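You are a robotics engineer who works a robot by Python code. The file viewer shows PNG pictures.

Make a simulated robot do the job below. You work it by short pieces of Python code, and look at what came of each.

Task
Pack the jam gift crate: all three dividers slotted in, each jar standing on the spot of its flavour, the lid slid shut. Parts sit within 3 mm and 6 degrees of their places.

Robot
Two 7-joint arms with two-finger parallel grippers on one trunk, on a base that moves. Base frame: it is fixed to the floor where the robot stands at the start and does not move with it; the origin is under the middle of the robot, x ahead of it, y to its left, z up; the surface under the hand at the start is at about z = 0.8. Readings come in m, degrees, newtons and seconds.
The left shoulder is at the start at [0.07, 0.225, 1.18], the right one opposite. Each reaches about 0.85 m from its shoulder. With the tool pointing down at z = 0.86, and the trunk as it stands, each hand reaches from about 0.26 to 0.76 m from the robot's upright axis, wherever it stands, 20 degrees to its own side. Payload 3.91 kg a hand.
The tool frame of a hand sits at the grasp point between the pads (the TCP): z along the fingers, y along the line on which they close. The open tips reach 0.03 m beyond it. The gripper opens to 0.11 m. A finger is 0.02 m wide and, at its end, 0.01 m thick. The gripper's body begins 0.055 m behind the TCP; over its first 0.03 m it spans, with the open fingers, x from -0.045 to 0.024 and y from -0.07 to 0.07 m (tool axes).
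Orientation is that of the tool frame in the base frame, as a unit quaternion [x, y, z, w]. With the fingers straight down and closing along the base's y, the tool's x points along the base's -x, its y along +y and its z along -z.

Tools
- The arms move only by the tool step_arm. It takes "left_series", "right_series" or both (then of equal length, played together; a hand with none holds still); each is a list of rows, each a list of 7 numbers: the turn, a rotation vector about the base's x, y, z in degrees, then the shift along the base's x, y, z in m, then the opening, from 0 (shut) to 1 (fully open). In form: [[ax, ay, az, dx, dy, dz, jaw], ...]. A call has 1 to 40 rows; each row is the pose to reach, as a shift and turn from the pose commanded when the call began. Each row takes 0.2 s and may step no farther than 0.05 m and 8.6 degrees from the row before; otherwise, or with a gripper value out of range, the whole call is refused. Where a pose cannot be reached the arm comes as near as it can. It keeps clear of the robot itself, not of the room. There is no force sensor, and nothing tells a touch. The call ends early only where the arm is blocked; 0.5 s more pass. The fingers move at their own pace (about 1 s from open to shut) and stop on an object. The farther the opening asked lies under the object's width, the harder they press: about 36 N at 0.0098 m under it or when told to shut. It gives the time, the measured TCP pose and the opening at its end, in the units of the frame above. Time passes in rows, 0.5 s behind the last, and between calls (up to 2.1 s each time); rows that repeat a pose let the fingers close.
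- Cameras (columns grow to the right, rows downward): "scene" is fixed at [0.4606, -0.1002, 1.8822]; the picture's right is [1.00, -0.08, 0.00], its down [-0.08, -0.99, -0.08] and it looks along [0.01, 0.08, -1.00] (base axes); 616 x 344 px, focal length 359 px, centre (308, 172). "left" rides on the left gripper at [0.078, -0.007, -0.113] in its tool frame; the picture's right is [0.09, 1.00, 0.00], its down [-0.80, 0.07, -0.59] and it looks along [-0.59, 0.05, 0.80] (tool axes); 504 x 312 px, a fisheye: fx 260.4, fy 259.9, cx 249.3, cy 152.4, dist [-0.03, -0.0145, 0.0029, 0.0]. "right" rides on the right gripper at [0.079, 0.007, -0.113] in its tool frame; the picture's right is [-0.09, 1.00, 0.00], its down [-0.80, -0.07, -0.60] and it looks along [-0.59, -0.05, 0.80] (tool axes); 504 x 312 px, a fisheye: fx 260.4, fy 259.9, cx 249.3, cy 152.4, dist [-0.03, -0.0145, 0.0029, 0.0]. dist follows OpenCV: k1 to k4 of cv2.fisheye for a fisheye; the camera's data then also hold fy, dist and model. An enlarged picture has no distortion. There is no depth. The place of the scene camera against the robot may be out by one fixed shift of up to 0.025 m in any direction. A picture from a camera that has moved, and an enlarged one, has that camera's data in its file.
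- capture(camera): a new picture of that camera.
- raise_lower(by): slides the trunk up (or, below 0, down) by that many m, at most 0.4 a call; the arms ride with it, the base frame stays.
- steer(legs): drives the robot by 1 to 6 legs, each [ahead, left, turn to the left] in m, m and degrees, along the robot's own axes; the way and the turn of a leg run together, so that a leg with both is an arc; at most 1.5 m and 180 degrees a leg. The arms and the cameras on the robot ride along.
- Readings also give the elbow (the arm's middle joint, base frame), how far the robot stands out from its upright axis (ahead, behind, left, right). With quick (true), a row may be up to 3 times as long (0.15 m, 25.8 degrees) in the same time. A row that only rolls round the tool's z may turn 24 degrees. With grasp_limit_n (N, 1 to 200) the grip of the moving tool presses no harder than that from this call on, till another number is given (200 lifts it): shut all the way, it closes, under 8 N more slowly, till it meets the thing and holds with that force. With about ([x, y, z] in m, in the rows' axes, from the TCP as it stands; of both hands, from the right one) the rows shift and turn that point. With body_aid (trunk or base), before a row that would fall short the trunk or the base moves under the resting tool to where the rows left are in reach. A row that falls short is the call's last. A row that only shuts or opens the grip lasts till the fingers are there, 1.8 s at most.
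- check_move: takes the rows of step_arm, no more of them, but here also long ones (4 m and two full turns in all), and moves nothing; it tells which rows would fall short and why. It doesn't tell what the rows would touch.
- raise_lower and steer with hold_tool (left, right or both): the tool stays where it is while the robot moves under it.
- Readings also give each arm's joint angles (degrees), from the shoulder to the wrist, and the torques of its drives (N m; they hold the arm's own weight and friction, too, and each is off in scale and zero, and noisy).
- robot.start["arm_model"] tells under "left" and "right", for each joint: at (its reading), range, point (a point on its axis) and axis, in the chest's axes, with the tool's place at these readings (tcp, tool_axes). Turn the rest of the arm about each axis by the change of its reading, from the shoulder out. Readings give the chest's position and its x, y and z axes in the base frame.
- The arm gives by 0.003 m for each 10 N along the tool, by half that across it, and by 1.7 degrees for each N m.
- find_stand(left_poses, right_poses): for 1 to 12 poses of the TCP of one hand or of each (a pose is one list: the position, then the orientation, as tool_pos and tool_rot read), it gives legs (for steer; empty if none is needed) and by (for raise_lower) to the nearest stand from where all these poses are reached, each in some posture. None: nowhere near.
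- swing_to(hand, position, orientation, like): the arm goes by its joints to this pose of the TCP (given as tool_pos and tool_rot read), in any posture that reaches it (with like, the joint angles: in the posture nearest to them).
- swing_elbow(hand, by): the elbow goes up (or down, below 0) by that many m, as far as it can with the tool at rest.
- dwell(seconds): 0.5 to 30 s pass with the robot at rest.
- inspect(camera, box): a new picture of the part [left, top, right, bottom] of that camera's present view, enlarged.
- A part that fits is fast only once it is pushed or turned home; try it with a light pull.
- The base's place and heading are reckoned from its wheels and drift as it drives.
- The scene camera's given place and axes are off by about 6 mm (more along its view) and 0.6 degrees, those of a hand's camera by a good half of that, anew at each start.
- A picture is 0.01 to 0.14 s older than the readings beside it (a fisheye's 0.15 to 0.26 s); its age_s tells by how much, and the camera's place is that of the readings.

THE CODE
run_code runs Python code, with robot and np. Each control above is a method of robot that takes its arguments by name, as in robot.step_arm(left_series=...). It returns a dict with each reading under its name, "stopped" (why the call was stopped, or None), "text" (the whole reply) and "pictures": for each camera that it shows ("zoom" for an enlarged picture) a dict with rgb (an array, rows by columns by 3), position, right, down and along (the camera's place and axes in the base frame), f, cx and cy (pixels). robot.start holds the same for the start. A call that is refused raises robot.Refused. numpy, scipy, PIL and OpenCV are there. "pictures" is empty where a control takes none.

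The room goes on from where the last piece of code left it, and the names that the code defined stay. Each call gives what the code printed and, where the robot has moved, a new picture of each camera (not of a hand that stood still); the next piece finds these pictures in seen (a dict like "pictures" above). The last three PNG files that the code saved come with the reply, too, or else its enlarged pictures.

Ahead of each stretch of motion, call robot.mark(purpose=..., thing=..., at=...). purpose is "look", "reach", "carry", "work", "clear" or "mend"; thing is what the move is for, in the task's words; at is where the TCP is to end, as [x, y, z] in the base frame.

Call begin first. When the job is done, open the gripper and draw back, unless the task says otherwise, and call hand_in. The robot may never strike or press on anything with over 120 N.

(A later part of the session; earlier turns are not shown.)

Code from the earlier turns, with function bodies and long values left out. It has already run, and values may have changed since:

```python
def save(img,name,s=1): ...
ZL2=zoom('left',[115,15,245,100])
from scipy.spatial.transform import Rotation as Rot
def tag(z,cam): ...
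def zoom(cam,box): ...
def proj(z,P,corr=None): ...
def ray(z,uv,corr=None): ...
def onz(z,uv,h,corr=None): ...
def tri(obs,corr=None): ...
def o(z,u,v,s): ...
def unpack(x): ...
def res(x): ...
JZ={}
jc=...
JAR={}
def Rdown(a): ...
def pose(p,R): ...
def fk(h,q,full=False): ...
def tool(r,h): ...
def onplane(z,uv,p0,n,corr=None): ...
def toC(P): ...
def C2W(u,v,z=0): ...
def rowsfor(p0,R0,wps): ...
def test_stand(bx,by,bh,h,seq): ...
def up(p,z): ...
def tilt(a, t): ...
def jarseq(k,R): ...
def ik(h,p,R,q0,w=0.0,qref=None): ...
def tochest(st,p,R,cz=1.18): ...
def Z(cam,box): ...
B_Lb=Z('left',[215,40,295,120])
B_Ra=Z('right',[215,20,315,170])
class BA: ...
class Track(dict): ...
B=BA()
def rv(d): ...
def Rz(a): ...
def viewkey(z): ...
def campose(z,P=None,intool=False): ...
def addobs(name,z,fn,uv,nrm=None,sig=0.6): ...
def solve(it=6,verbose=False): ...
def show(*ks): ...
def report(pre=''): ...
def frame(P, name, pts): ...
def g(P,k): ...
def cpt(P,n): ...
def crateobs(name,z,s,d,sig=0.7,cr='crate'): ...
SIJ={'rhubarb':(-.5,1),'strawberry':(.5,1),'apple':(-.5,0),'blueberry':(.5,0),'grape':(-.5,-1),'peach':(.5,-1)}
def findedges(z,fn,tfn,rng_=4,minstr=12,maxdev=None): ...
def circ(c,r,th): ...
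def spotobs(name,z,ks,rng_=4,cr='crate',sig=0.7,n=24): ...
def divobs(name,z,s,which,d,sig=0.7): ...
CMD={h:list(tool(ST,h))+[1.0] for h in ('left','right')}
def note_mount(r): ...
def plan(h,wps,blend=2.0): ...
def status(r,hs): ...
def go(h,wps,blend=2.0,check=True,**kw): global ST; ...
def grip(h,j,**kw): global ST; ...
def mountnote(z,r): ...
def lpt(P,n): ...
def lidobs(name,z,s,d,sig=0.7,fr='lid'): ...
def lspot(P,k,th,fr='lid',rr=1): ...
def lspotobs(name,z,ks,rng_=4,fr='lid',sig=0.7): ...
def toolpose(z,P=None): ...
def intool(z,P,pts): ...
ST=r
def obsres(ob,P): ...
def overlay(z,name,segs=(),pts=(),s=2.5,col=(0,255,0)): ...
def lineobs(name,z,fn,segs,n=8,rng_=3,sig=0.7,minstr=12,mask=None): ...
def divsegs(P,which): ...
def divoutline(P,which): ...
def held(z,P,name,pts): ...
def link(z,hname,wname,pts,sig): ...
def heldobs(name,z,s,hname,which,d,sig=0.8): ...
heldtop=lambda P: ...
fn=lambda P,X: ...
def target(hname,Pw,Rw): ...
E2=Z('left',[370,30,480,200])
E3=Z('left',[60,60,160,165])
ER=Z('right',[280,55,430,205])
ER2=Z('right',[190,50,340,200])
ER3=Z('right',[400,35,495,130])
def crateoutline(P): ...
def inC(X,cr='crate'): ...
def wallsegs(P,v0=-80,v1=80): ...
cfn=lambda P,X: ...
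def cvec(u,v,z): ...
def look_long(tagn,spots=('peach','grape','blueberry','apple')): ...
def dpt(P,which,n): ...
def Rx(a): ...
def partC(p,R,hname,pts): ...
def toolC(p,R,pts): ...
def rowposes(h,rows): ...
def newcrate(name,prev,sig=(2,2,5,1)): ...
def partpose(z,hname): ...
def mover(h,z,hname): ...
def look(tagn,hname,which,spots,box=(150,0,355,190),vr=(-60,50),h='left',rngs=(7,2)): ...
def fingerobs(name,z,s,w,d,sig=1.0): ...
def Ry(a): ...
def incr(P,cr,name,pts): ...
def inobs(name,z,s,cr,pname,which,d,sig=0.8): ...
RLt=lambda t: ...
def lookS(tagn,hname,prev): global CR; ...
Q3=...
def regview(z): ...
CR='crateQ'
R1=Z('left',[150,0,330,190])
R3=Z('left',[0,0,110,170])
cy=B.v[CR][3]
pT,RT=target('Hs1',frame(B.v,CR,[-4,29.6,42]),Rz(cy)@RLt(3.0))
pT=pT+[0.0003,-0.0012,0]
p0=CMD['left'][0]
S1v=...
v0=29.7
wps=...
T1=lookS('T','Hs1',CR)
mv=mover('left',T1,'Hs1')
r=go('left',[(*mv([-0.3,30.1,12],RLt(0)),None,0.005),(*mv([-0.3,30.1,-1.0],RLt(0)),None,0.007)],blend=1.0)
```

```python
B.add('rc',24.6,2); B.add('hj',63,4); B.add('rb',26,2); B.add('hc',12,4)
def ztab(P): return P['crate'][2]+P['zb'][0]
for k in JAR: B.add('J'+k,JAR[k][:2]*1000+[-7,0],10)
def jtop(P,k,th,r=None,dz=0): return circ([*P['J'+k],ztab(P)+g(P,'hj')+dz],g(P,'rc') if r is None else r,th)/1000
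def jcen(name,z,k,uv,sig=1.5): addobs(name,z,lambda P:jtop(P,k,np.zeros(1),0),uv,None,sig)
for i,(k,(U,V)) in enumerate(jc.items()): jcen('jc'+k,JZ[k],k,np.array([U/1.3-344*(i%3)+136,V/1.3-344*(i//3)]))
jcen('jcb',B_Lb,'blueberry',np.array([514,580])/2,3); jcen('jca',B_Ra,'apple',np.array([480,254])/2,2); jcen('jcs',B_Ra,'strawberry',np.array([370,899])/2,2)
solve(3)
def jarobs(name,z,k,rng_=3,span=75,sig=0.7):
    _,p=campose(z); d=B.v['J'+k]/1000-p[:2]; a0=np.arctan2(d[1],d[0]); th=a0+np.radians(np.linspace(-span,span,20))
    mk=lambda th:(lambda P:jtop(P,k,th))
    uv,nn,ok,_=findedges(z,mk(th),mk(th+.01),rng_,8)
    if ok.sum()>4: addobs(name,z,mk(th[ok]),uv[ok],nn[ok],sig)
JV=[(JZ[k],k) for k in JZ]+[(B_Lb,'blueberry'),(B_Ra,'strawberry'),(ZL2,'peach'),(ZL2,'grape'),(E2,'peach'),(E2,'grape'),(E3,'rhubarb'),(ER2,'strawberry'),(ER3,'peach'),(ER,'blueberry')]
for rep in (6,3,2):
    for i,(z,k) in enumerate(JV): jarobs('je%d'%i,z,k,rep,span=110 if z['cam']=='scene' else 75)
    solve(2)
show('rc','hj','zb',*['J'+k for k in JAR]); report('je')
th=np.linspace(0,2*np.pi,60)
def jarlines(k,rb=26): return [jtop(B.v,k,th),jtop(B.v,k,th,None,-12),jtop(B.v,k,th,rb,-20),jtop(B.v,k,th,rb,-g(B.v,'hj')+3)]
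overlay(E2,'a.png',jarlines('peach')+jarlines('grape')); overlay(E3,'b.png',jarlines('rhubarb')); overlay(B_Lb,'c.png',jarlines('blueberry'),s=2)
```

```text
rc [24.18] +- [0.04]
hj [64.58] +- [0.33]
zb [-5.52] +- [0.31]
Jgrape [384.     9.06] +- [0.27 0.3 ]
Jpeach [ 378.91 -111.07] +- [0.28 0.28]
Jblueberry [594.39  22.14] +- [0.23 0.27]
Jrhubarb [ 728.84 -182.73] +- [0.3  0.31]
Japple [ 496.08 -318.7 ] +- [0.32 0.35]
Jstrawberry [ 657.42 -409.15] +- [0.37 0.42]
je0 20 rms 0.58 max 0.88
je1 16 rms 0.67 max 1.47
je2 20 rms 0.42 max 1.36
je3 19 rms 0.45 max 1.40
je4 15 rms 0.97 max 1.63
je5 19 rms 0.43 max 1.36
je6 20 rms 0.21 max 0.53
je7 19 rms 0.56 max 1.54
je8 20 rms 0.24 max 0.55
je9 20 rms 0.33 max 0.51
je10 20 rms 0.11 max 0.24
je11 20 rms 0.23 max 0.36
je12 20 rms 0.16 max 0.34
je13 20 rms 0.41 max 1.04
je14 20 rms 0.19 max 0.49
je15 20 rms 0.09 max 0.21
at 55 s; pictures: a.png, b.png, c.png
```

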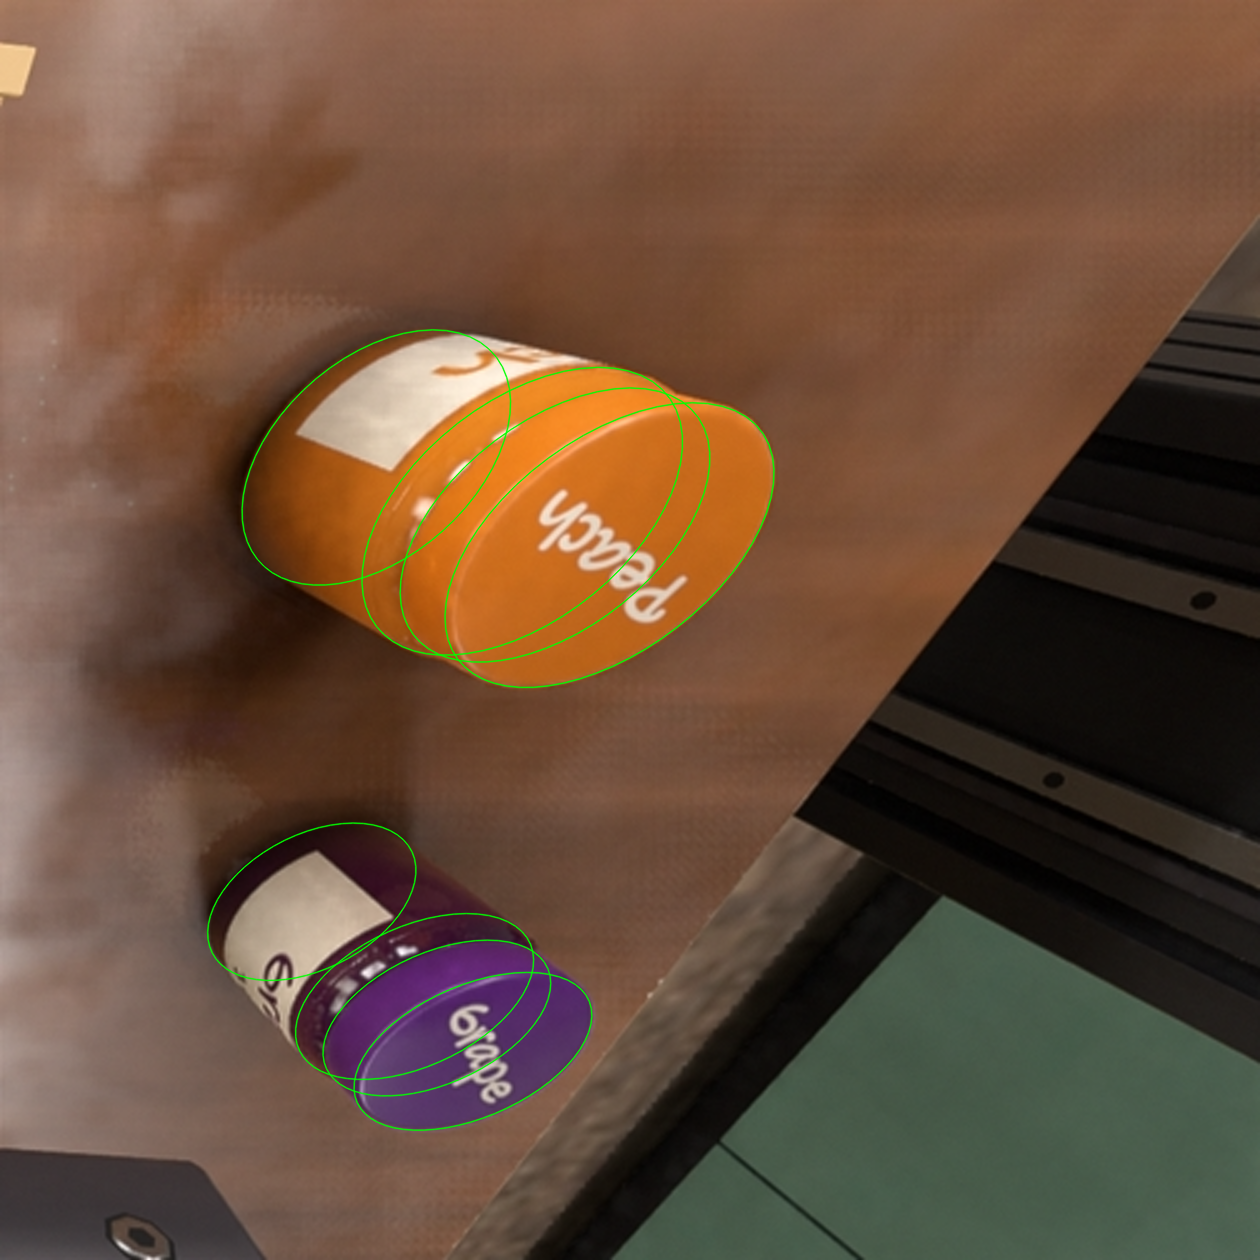

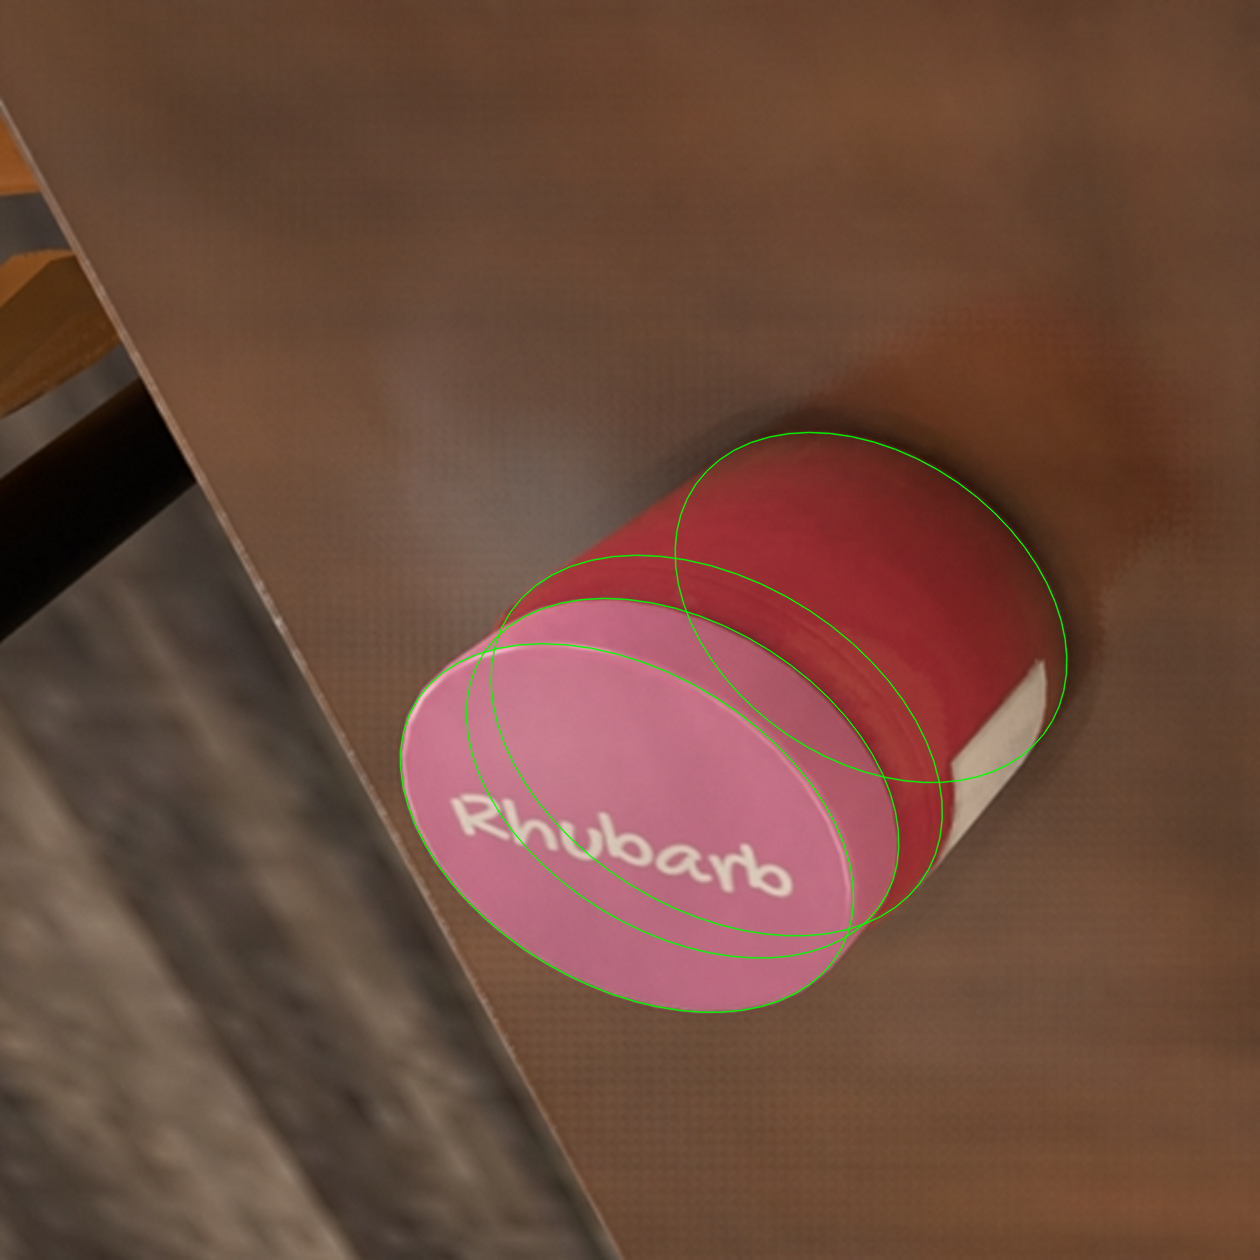

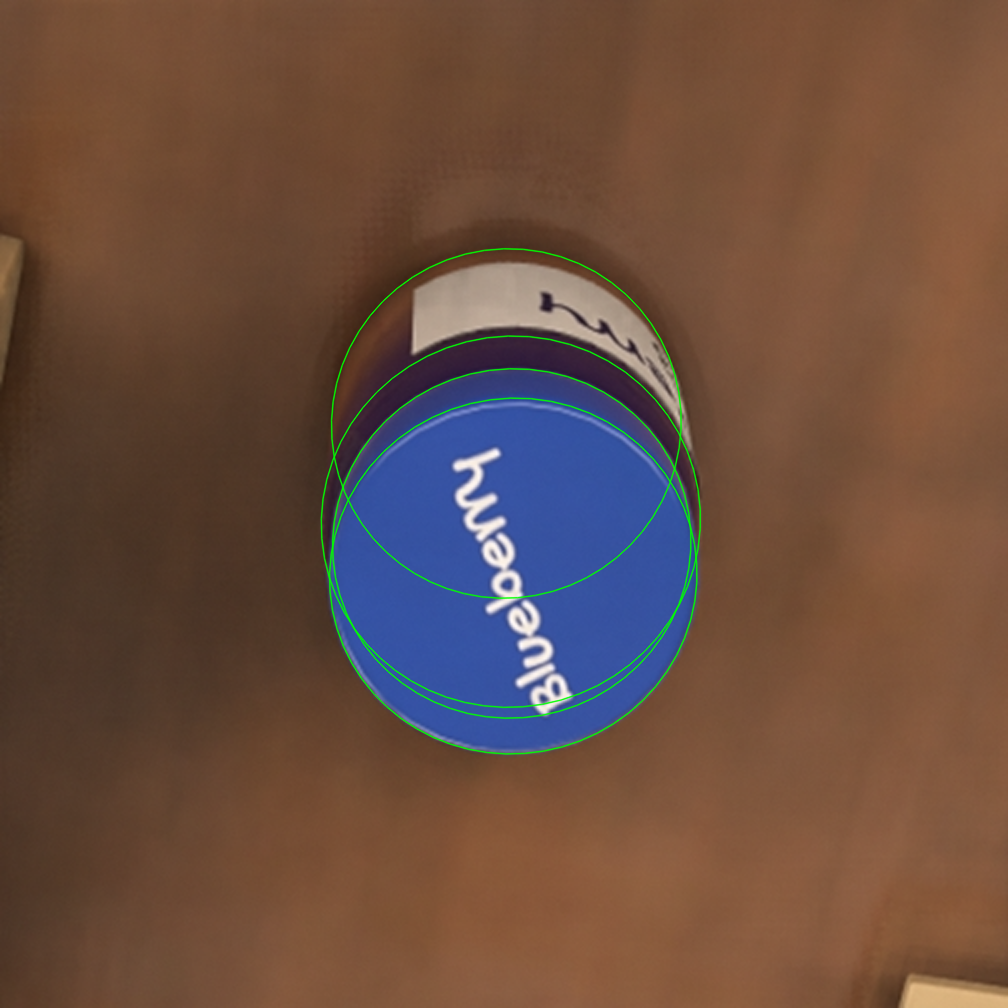

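```python
OFF={'left':np.array([-0.0011,0.0006,0.0]),'right':np.array([-0.0006,-0.0008,0.0])}
HJ=65.0; DEPTH=10.5
cy=B.v[CR][3]
GR_={'peach':('left',cy+225,7.0),'strawberry':('right',cy+135,-7.0)}
def grasp_pose(k):
    h,a,xs=GR_[k]; R=Rdown(a); top=np.array([*B.v['J'+k],ztab(B.v)+HJ])/1000
    return top-R@np.array([xs,0,g(B.v,'fz')-DEPTH])/1000,R
robot.mark(purpose='clear',thing='short divider',at=[float(v) for v in CMD['left'][0]+[0,0,0.08]])
r=grip('left',0.085)
pg,Rg=grasp_pose('peach'); print(pg); pg=pg-OFF['left']; p0=CMD['left'][0]
robot.mark(purpose='reach',thing='peach jar',at=[float(v) for v in pg])
wps=[(p0+[0,0,0.03],None,None,0.02),(p0+[-0.003,0,0.075],None,None,0.03),(pg+[0.012,0,0.058],Rg,0.68,0.04),(pg+[0,0,0.03],None,None,0.025),(pg,None,None,0.018)]
r=go('left',wps)
if r:
    V1=Z('left',[150,20,350,190]); regview(V1); VS=Z('scene',[300,165,400,265])
    overlay(V1,'a.png',jarlines('peach')); save(VS,'b.png',2.2)
```

```text
left pos [ 0.5855 -0.1251  0.8721] err mm [-0.1  0.5  0.2] rot err [0.26 0.09 0.26] w 0.0096 q [105.8, -4.6, -118.4, 82.6, -62.5, 19.1, -12.2] tq [17.69, 2.54, 6.0, -2.29, 0.08, -0.07, 0.04]
t 56.3 stopped None chest [0.1643, 0.0607, 1.1802]
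[ 0.3766 -0.1045  0.8844]
14 rows
left pos [ 0.377  -0.1042  0.8847] err mm [-0.7  0.9  0.3] rot err [ 0.09 -0.07  0.16] w 0.0746 q [113.8, -13.5, -109.0, 112.2, -58.8, 12.4, -19.4] tq [10.94, 4.07, 5.79, -1.85, 0.15, -0.08, 0.0]
t 59.4 stopped None chest [0.1637, 0.0614, 1.1789]
at 59 s; pictures: scene, left, a.png, b.png
```

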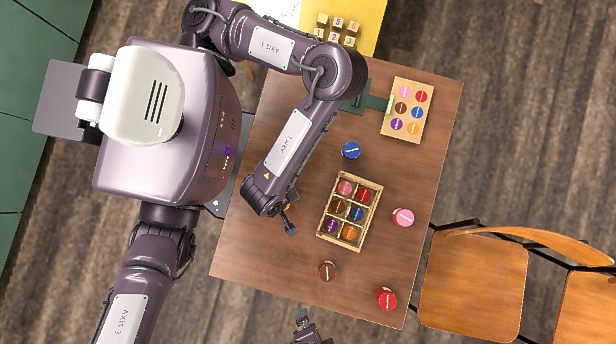

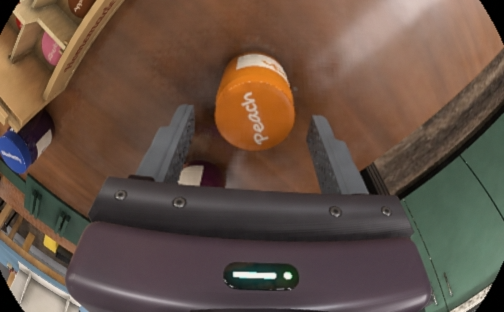

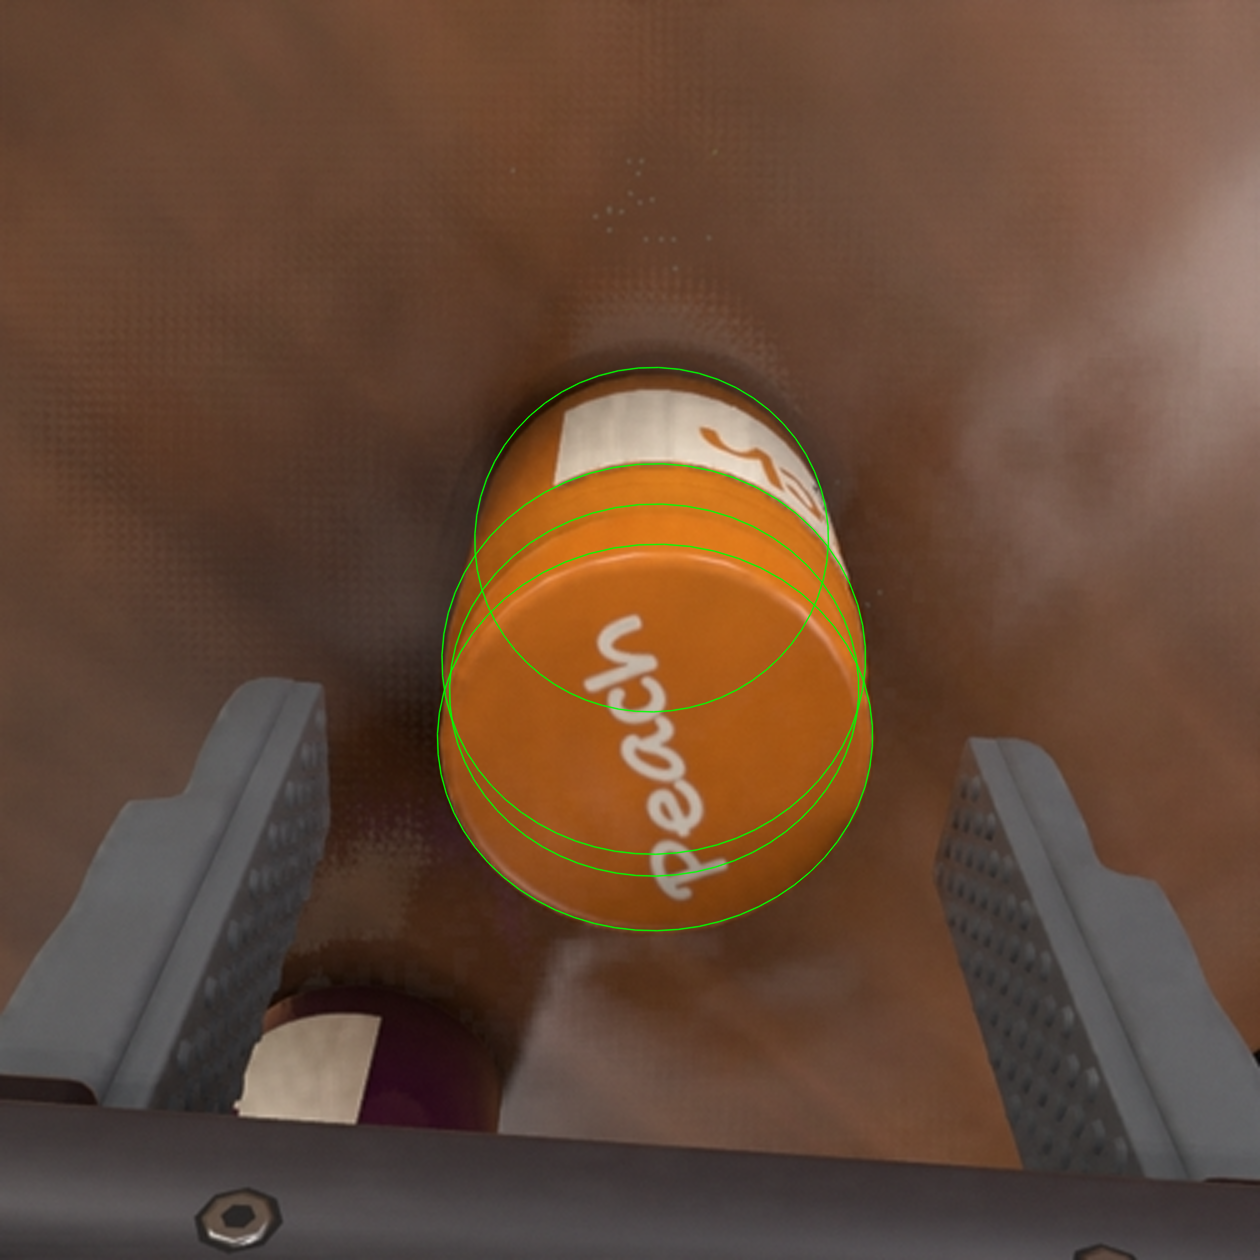

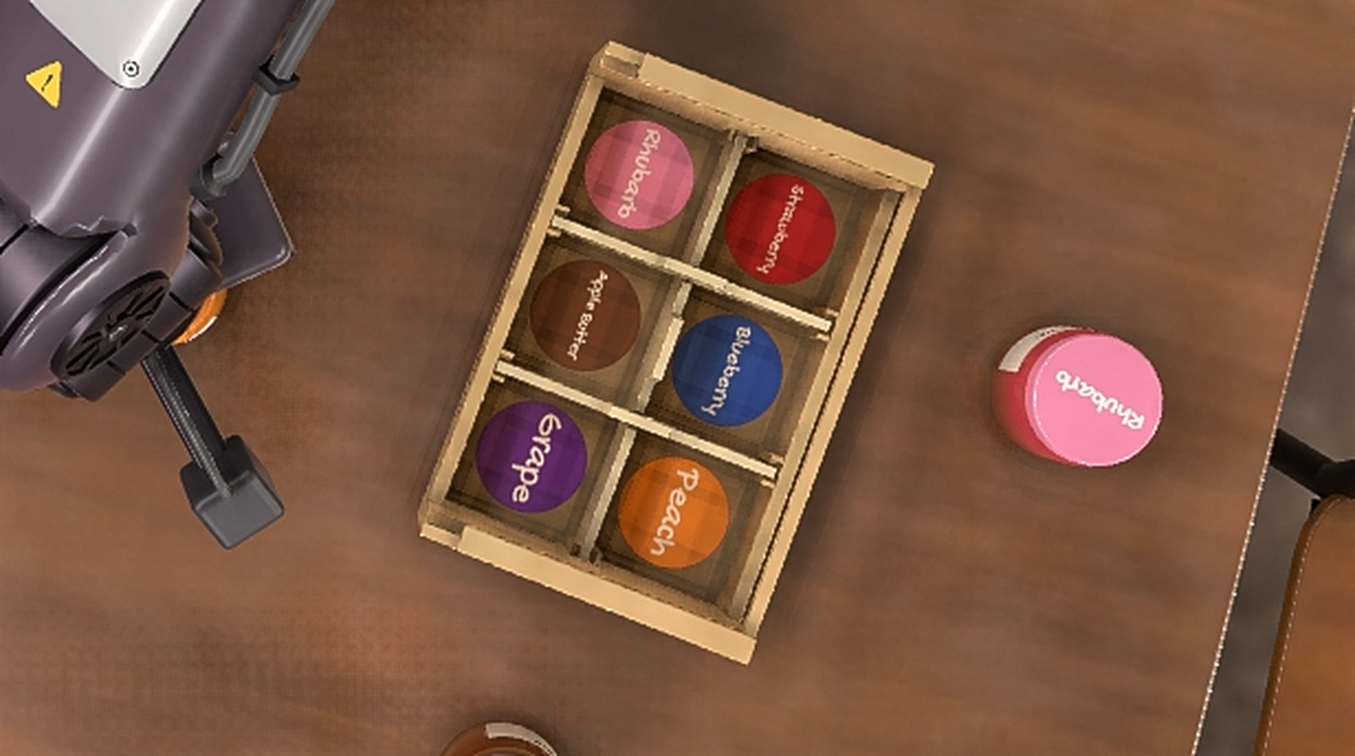

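```python
jarobs('jeV',V1,'peach',4,span=100); solve(2); jarobs('jeV',V1,'peach',2,span=100); solve(2); report('jeV')
def jar_in_tool(z,k):
    p,R=toolpose(z); return R.T@(np.array([*B.v['J'+k],ztab(B.v)+g(B.v,'hj')])/1000-p)*1000
jt=jar_in_tool(V1,'peach'); print(jt)
def hjpts(z,P,name,th,r=None,dz=0):
    q=P[name]; X=circ([0,0,-dz],g(P,'rc') if r is None else r,th)@rv([q[3],q[4],0]).T+q[:3]; return intool(z,P,X)
def hjobs(tagn,z,name,rng_=3,span=58):
    th=np.pi+np.radians(np.linspace(-span,span,24)); mk=lambda th:(lambda P:hjpts(z,P,name,th))
    uv,nn,ok,_=findedges(z,mk(th),mk(th+.01),rng_,8)
    if ok.sum()>4: addobs(tagn,z,mk(th[ok]),uv[ok],nn[ok],0.7)
def hjlines(z,name): 
    th=np.linspace(0,2*np.pi,60); return [hjpts(z,B.v,name,th),hjpts(z,B.v,name,th,None,-12),hjpts(z,B.v,name,th,26.2,-62)]
def grasp_measure(k,zpre):
    h=GR_[k][0]; z=Z(h,[170,20,330,190]); jt=jar_in_tool(zpre,k); p,R=toolpose(zpre)
    t=Rot.align_vectors([R.T@[0,0,-1.]],[[0,0,1.]])[0].as_rotvec(degrees=True)
    B.add('HJ'+k,[jt[0],0,jt[2],0,t[1]],[2,0.5,0.5,0.3,0.3]); regview(z)
    for rep in (6,2): hjobs('hj'+k,z,'HJ'+k,rep); solve(2)
    show('HJ'+k); report('hj'+k); overlay(z,'a.png',hjlines(z,'HJ'+k),s=2); return z
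if 5.8<jt[0]<7.8 and abs(jt[1])<2.5:
    r=grip('left',0.0); V2=grasp_measure('peach',V1)
```

```text
jeV 20 rms 0.32 max 0.65
[ 8.6804  0.8508 19.6243]
at 59 s; pictures: none, as the robot has not moved
```

```python
p0,R0,_=CMD['left']; d=R0@np.array([2.0,0.5,1.2])/1000
r=go('left',[(p0+d,None,0.6,0.004,1.0)],blend=0.5)
r=grip('left',0.0)
def grasp_measure(k,jt):
    h=GR_[k][0]; z=Z(h,[170,20,330,190]); regview(z); p,R=toolpose(z)
    t=Rot.align_vectors([R.T@[0,0,-1.]],[[0,0,1.]])[0].as_rotvec(degrees=True)
    B.add('HJ'+k,[jt[0],0,jt[2],0,t[1]],[2,0.5,0.7,0.3,0.3])
    for rep in (6,2): hjobs('hj'+k,z,'HJ'+k,rep); solve(2)
    show('HJ'+k); report('hj'+k); overlay(z,'a.png',hjlines(z,'HJ'+k),s=2.5); return z
V2=grasp_measure('peach',jt-[2,0,1.2]); print(toolpose(V2)[0]-toolpose(V1)[0])
```

```text
2 rows
left pos [ 0.3766 -0.1061  0.883 ] err mm [-1.3  1.  -0.2] rot err [-0.03  0.16  0.  ] w 0.0657 q [113.6, -13.5, -109.2, 112.0, -58.6, 12.2, -19.6] tq [11.54, 4.06, 5.89, -1.22, 0.07, -0.09, 0.05]
t 60.1 stopped None chest [0.1637, 0.0612, 1.1789]
left pos [ 0.3771 -0.1054  0.8827] err mm [-0.8  1.7 -0.5] rot err [ 0.09 -0.07  0.16] w 0.0481 q [113.7, -13.8, -109.1, 111.9, -58.8, 12.3, -19.5] tq [11.07, 3.45, 5.59, -1.57, 0.16, -0.04, 0.02]
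t 61.1 stopped None chest [0.1636, 0.0615, 1.179]
HJpeach [ 6.73  0.1  18.53 -0.02  0.02] +- [0.59 0.13 0.62 0.29 0.3 ]
hjpeach 24 rms 0.45 max 0.80
[ 0.0008 -0.0022 -0.0007]
at 61 s; pictures: scene, left, a.png
```

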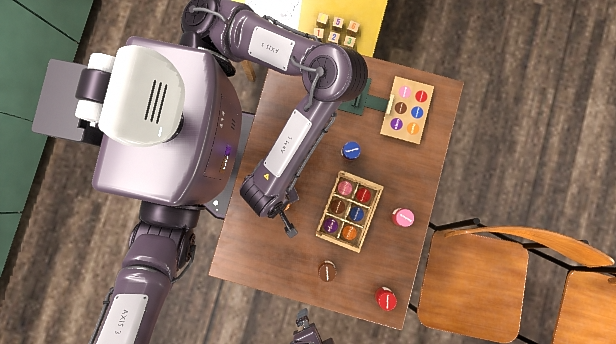

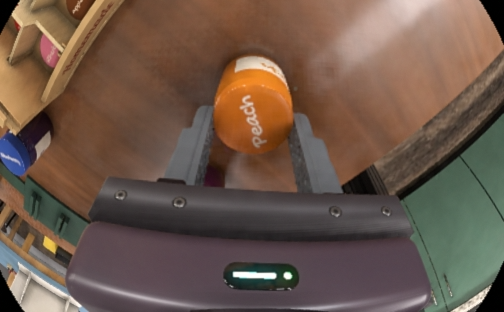

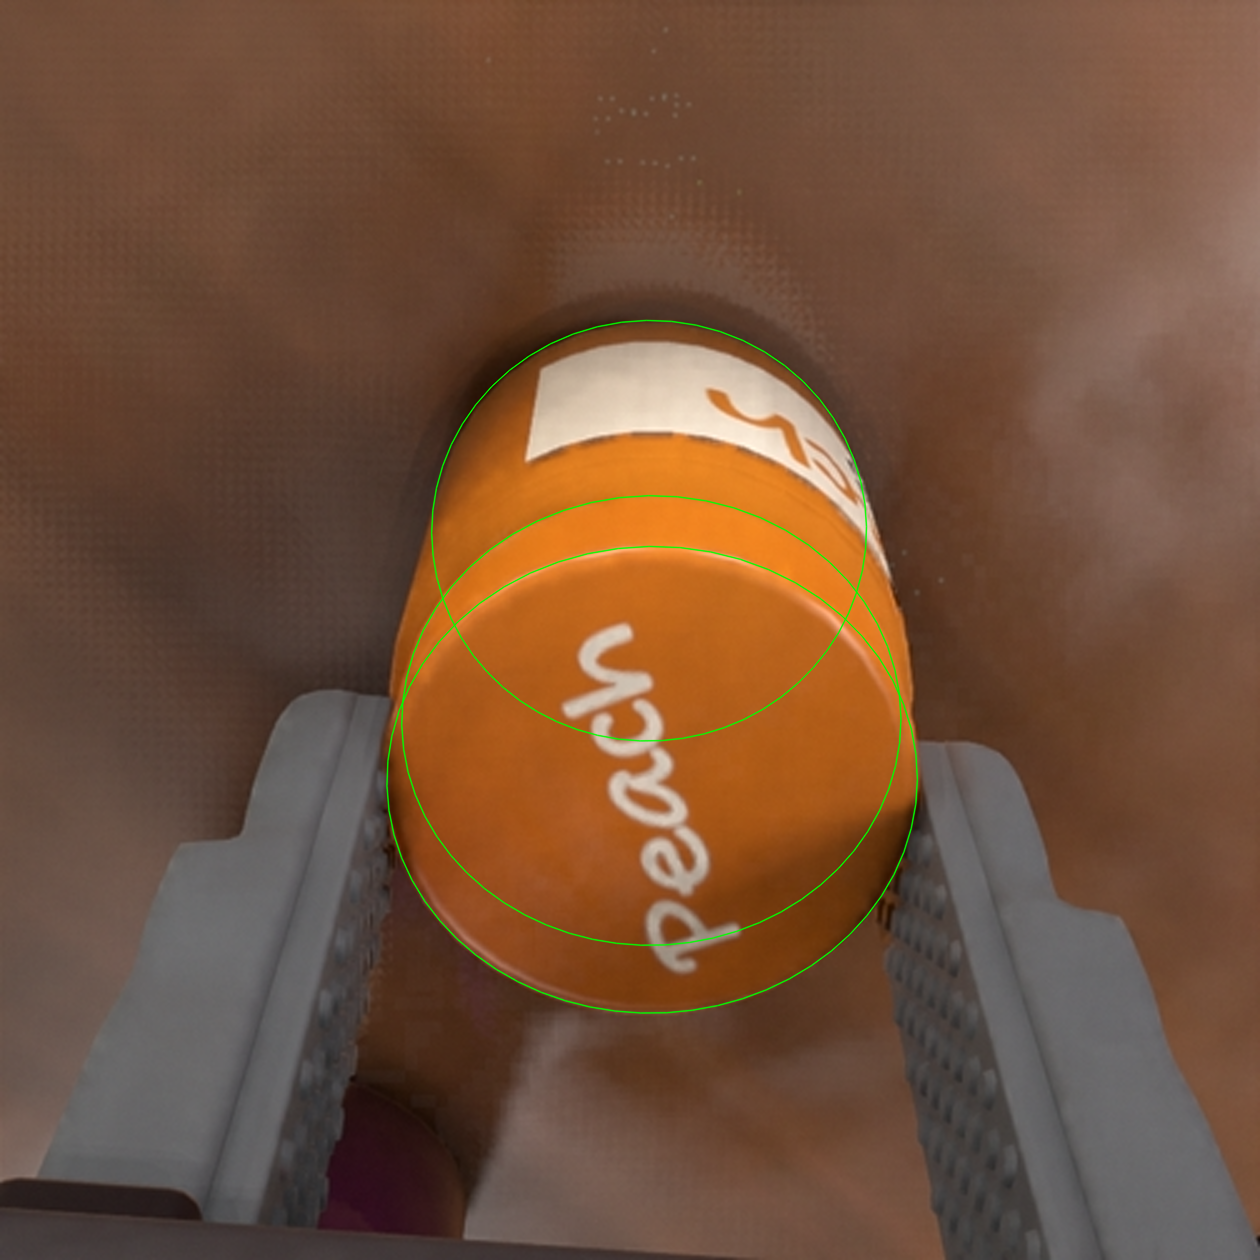

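```python
PLACED={}
def hit_box(o,D,lo,hi):
    with np.errstate(divide='ignore',invalid='ignore'):
        t1=(np.array(lo)-o)/D; t2=(np.array(hi)-o)/D
    tn=np.nanmax(np.minimum(t1,t2),1); tf=np.nanmin(np.maximum(t1,t2),1); return (tn<tf)&(tf>0)&(tn<0.985)
def hit_cyl(o,D,c,r,z0,z1):
    ts=np.linspace(0.2,0.985,200); X=o+D[:,None,:]*ts[None,:,None]
    return ((np.hypot(X[...,0]-c[0],X[...,1]-c[1])<r)&(X[...,2]>z0)&(X[...,2]<z1)).any(1)
def visible(z,Xc,hj=None,w=None):
    P=B.v; o=inC(campose(z)[1],CR); D=Xc-o; a,ai,b,bi,zc,hw,zr=[g(P,k) for k in('a','ai','b','bi','zc','hw','zr')]; m=0.8; h=np.zeros(len(Xc),bool)
    for lo,hi in [([-a,bi,-5],[a,b,zc]),([-a,-b,-5],[a,-bi,zc]),([-a,-bi,-5],[-ai,bi,hw]),([ai,-bi,-5],[a,bi,hw]),([ai,-bi,69],[a,bi,zr]),
                  ([-2.5,-bi,0],[2,bi,34]),([-2.5,-14,0],[2,14,50]),([-ai,28,0],[ai,32,34]),([-ai,-32,0],[ai,-28,34]),([-14,28,0],[14,32,50]),([-14,-32,0],[14,-28,50])]:
        own=((Xc>np.array(lo)-1)&(Xc<np.array(hi)+1)).all(1)
        h|=hit_box(o,D,np.array(lo)-m,np.array(hi)+m)&~own
    for k,c in PLACED.items(): h|=hit_cyl(o,D,c,27.5,0,66)
    for k in B.v:
        if k.startswith('J') and k[1:] in JAR and k[1:] not in PLACED and 'HJ'+k[1:] not in B.v: h|=hit_cyl(o,D,inC([*B.v[k]/1000,0.8],CR),28,-6,61)
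    if z['cam']!='scene':
        p,R=toolpose(z); ot=(campose(z)[1]-p)@R*1000; Dt=(frame(P,CR,Xc)-p)@R*1000-ot; w=(ST[z['cam']+'_grip_width'] if w is None else w)*500
        for lo,hi in [([-11,w-1,-60],[11,w+11,31]),([-11,-w-11,-60],[11,-w+1,31]),([-11,w-1,-60],[11,w+17,3]),([-11,-w-17,-60],[11,-w+1,3]),([-60,-75,-120],[27,75,-52])]: h|=hit_box(ot,Dt,lo,hi)
        if hj: q=P[hj]; h|=hit_cyl(ot,Dt,q[:2],28,q[2]-1,q[2]+66)
    return ~h
def cratesegs(P):
    a,ai,b,bi,zc,hw,uc,zr,ar,zw,bg=[g(P,k) for k in('a','ai','b','bi','zc','hw','uc','zr','ar','zw','bg')]; S=[]
    for s in(-1,1): S+=[([uc,s*b,zc],[a,s*b,zc]),([uc,s*bi,zc],[a,s*bi,zc])]
    return S+wallsegs(P,-85,85)
def fitcrate(tagn,z,hj=None,rngs=(7,3,2),prev=None,sig=(1,1,5,.4),draw='a.png',new=True,s=2.5,mask=None):
    global CR
    if new: newcrate('crate'+tagn,CR,sig); CR='crate'+tagn
    cr=CR; n=14; ts=(np.arange(n)+.5)/n; th=np.linspace(0,2*np.pi,24,endpoint=False)
    if z['cam']!='scene': regview(z)
    def pts(P,dt=0):
        return np.vstack([np.array(a)+(np.array(b,float)-a)*(ts[:,None]+dt) for a,b in cratesegs(P)]+[circ([SIJ[k][0]*g(P,'pitch'),SIJ[k][1]*g(P,'pitch'),0],g(P,'rs'),th+dt) for k in SIJ])
    for rep in rngs:
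        vis=visible(z,pts(B.v),hj)
        uv,nn,ok,_=findedges(z,lambda P:frame(P,cr,pts(P)),lambda P:frame(P,cr,pts(P,.01)),rep,10); ok=ok&vis
        if mask is not None: ok&=mask(uv)
        addobs('cf'+tagn,z,lambda P,ok=ok:frame(P,cr,pts(P)[ok]),uv[ok],nn[ok],0.8); solve(2)
    report('cf'+tagn); show(cr,*([viewkey(z)] if z['cam']!='scene' else []))
    if draw: overlay(z,draw,[frame(B.v,CR,s_) for s_ in crateoutline(B.v)]+(hjlines(z,hj) if hj else []),uv[ok],s=s)
def cell(k): return np.array([SIJ[k][0]*60.1,SIJ[k][1]*60.1])
def jar_target(k,uvz,R):
    q=B.v['HJ'+k]; top=frame(B.v,CR,[uvz[0],uvz[1],uvz[2]+g(B.v,'hj')]); return top-R@q[:3]/1000
def jar_state(z,k):
    c=inC(hjpts(z,B.v,'HJ'+k,np.zeros(1),0,0)[0],CR); b=inC(hjpts(z,B.v,'HJ'+k,np.zeros(1),0,-g(B.v,'hj'))[0],CR)
    p,R=toolpose(z); w=ST[z['cam']+'_grip_width']*500+g(B.v,'fo'); fw,fz=g(B.v,'fw'),g(B.v,'fz')
    F=toolC(p,R,[[sx*fw,sy*(w+8.6),fz] for sy in(-1,1) for sx in(-1,1)])
    print('jar bottom rel cell',np.round(b-[*cell(k),0],2),'top',np.round(c-[*cell(k),0],2),'\nfinger back corners\n',np.round(F,1)); return b,c
fitcrate('V',VS,rngs=(3,2),draw=None,mask=lambda uv:uv[:,0]>0)
k='peach'; h='left'; Rp=Rdown(B.v[CR][3]+225); c=cell(k)
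pT=jar_target(k,[c[0]-1.2,c[1]+1.2,40],Rp)-OFF[h]; p0=CMD[h][0]
robot.mark(purpose='carry',thing='peach jar',at=[float(v) for v in jar_target(k,[*c,0],Rp)])
r=go(h,[(p0+[0,0,0.05],None,None,0.025),(p0+[0.04,-0.02,0.105],None,None,0.035),(pT+cvec(-5,5,60),Rp,None,0.035),(pT+cvec(-2.5,2.5,30),None,None,0.018),(pT,None,None,0.013)])
W1=Z('left',[110,0,390,190]); fitcrate('W',W1,'HJpeach'); jar_state(W1,'peach')
W2=Z('left',[170,20,330,190]); overlay(W2,'b.png',hjlines(W2,'HJpeach'),s=2)
```

```text
cfV 260 rms 0.51 max 1.77
crateV [ 572.64 -151.38  806.    -25.48] +- [0.23 0.25 0.63 0.06]
16 rows
left pos [ 0.5715 -0.2106  0.9282] err mm [-0.8  0.6 -1. ] rot err [0.16 0.03 0.02] w 0.0481 q [107.5, -19.9, -113.0, 61.1, -72.0, 28.1, -62.5] tq [17.43, 3.53, 5.22, -3.57, 0.19, -0.12, 0.05]
t 65.2 stopped None chest [0.165, 0.0598, 1.1798]
cfW 50 rms 0.50 max 1.74
crateW [ 573.17 -152.36  806.18  -25.63] +- [0.34 0.58 0.63 0.08]
n_left_0.6037_-0.2819_1.0420 [ 1.54 -0.27 -0.4   0.   -0.04  0.  ] +- [0.38 0.59 0.42 0.08 0.07 0.07]
jar bottom rel cell [-1.11  3.28 40.  ] top [ -1.03   3.16 104.6 ] 
finger back corners
 [[ 41.2 -21.8  93.9]
 [ 54.6 -35.2  93.8]
 [ -6.  -69.   93.8]
 [  7.4 -82.4  93.8]]
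at 65 s; pictures: scene, left, a.png, b.png
```

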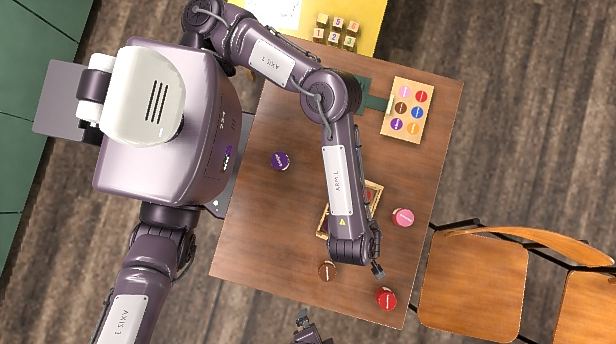

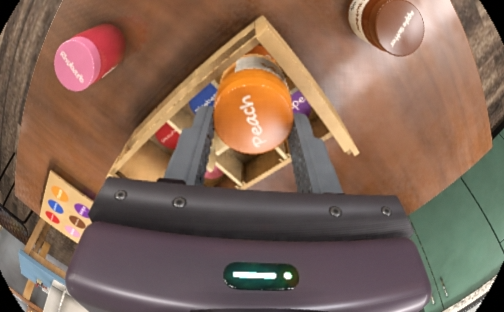

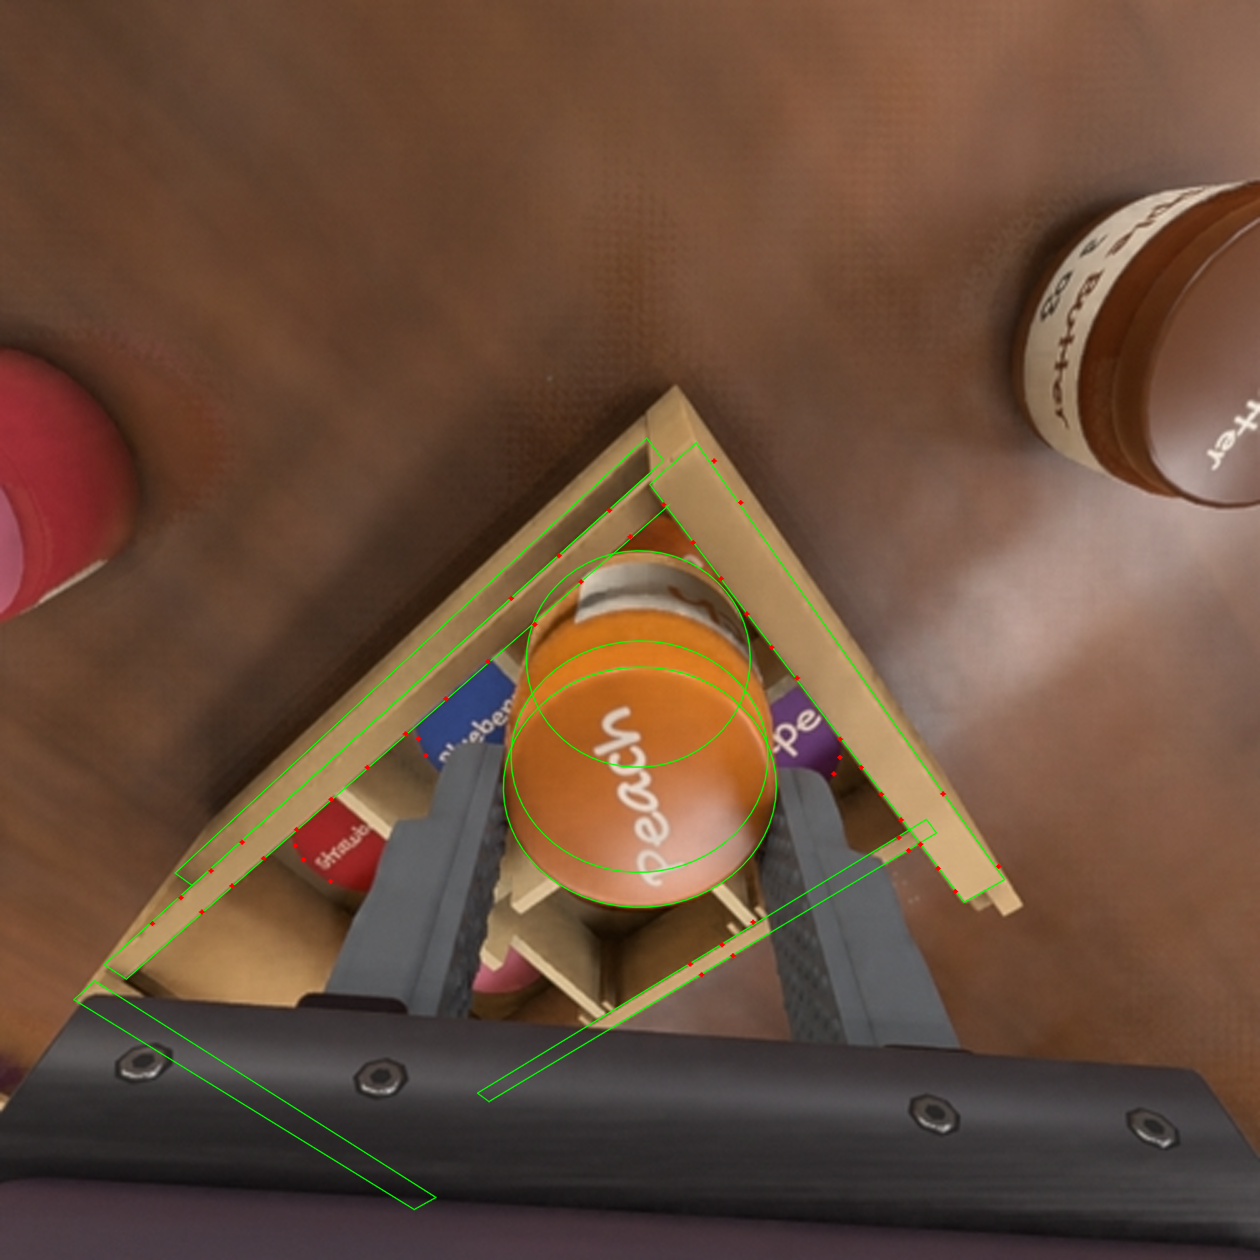

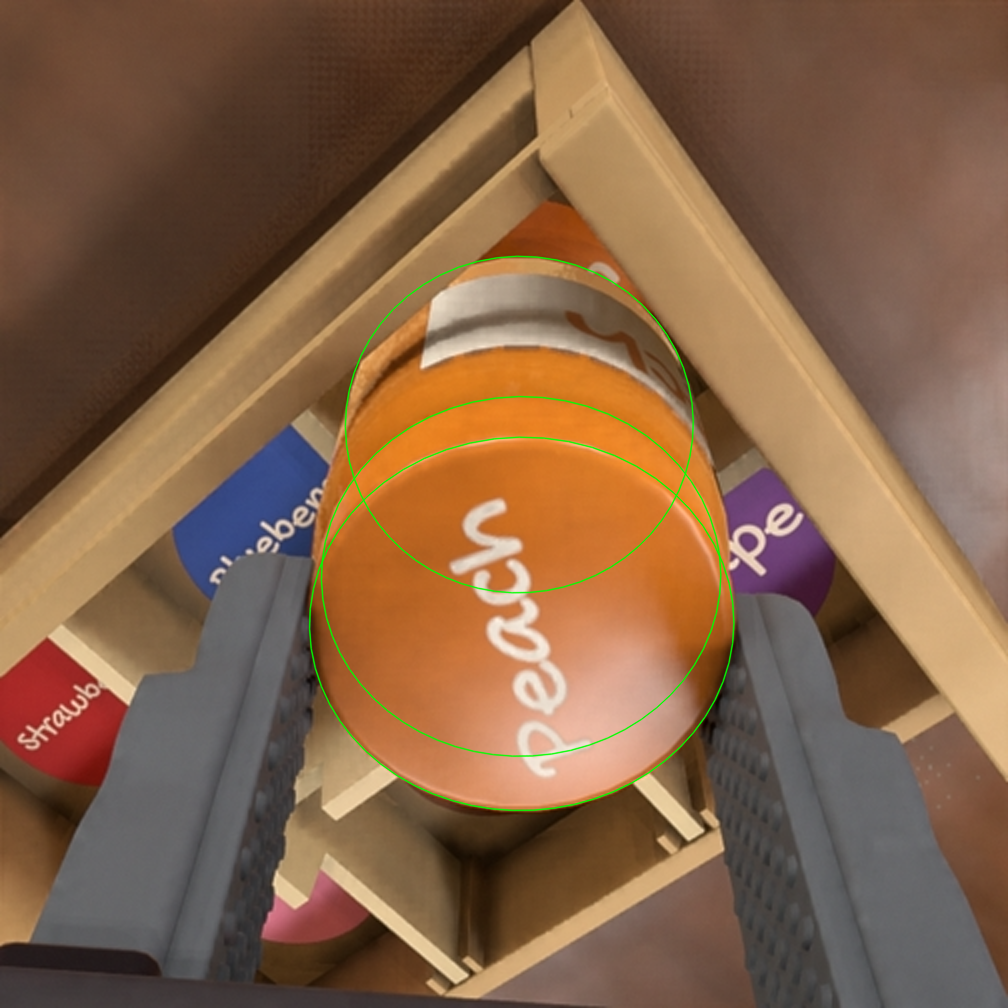

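```python
def jar_move(z,k,wl,blend=0.8):
    h=z['cam']; b=inC(hjpts(z,B.v,'HJ'+k,np.zeros(1),0,-g(B.v,'hj'))[0],CR)-[*cell(k),0]; p0=CMD[h][0].copy()
    return go(h,[(p0+Rz(B.v[CR][3])@(np.array(w[:3])-b)/1000,None,None,*w[3:]) for w in wl],blend=blend)
r=jar_move(W1,'peach',[(-0.5,0.3,38,0.003,1.0),(-0.5,0.3,28,0.005)])
X1=Z('left',[110,0,390,190]); fitcrate('X',X1,'HJpeach'); jar_state(X1,'peach')
X2=Z('left',[170,20,330,190]); overlay(X2,'b.png',hjlines(X2,'HJpeach'),s=2)
```

```text
5 rows
left pos [ 0.57   -0.213   0.9171] err mm [-1.6  1.2 -0.1] rot err [0.16 0.03 0.02] w 0.0481 q [103.7, -20.5, -111.0, 58.3, -74.3, 24.2, -64.9] tq [17.38, 3.45, 5.31, -2.99, 0.16, -0.1, 0.04]
t 66.9 stopped None chest [0.1629, 0.0606, 1.1819]
cfX 57 rms 0.49 max 1.50
crateX [ 573.07 -152.86  806.09  -25.66] +- [0.34 0.58 0.62 0.09]
n_left_0.6028_-0.2860_1.0285 [ 1.01 -0.13  0.79  0.01 -0.06  0.02] +- [0.38 0.59 0.44 0.07 0.07 0.07]
jar bottom rel cell [-0.72 -0.35 27.75] top [-0.62 -0.42 92.35] 
finger back corners
 [[ 41.7 -25.4  81.7]
 [ 55.  -38.8  81.6]
 [ -5.6 -72.6  81.6]
 [  7.8 -86.   81.6]]
at 67 s; pictures: scene, left, a.png, b.png
```

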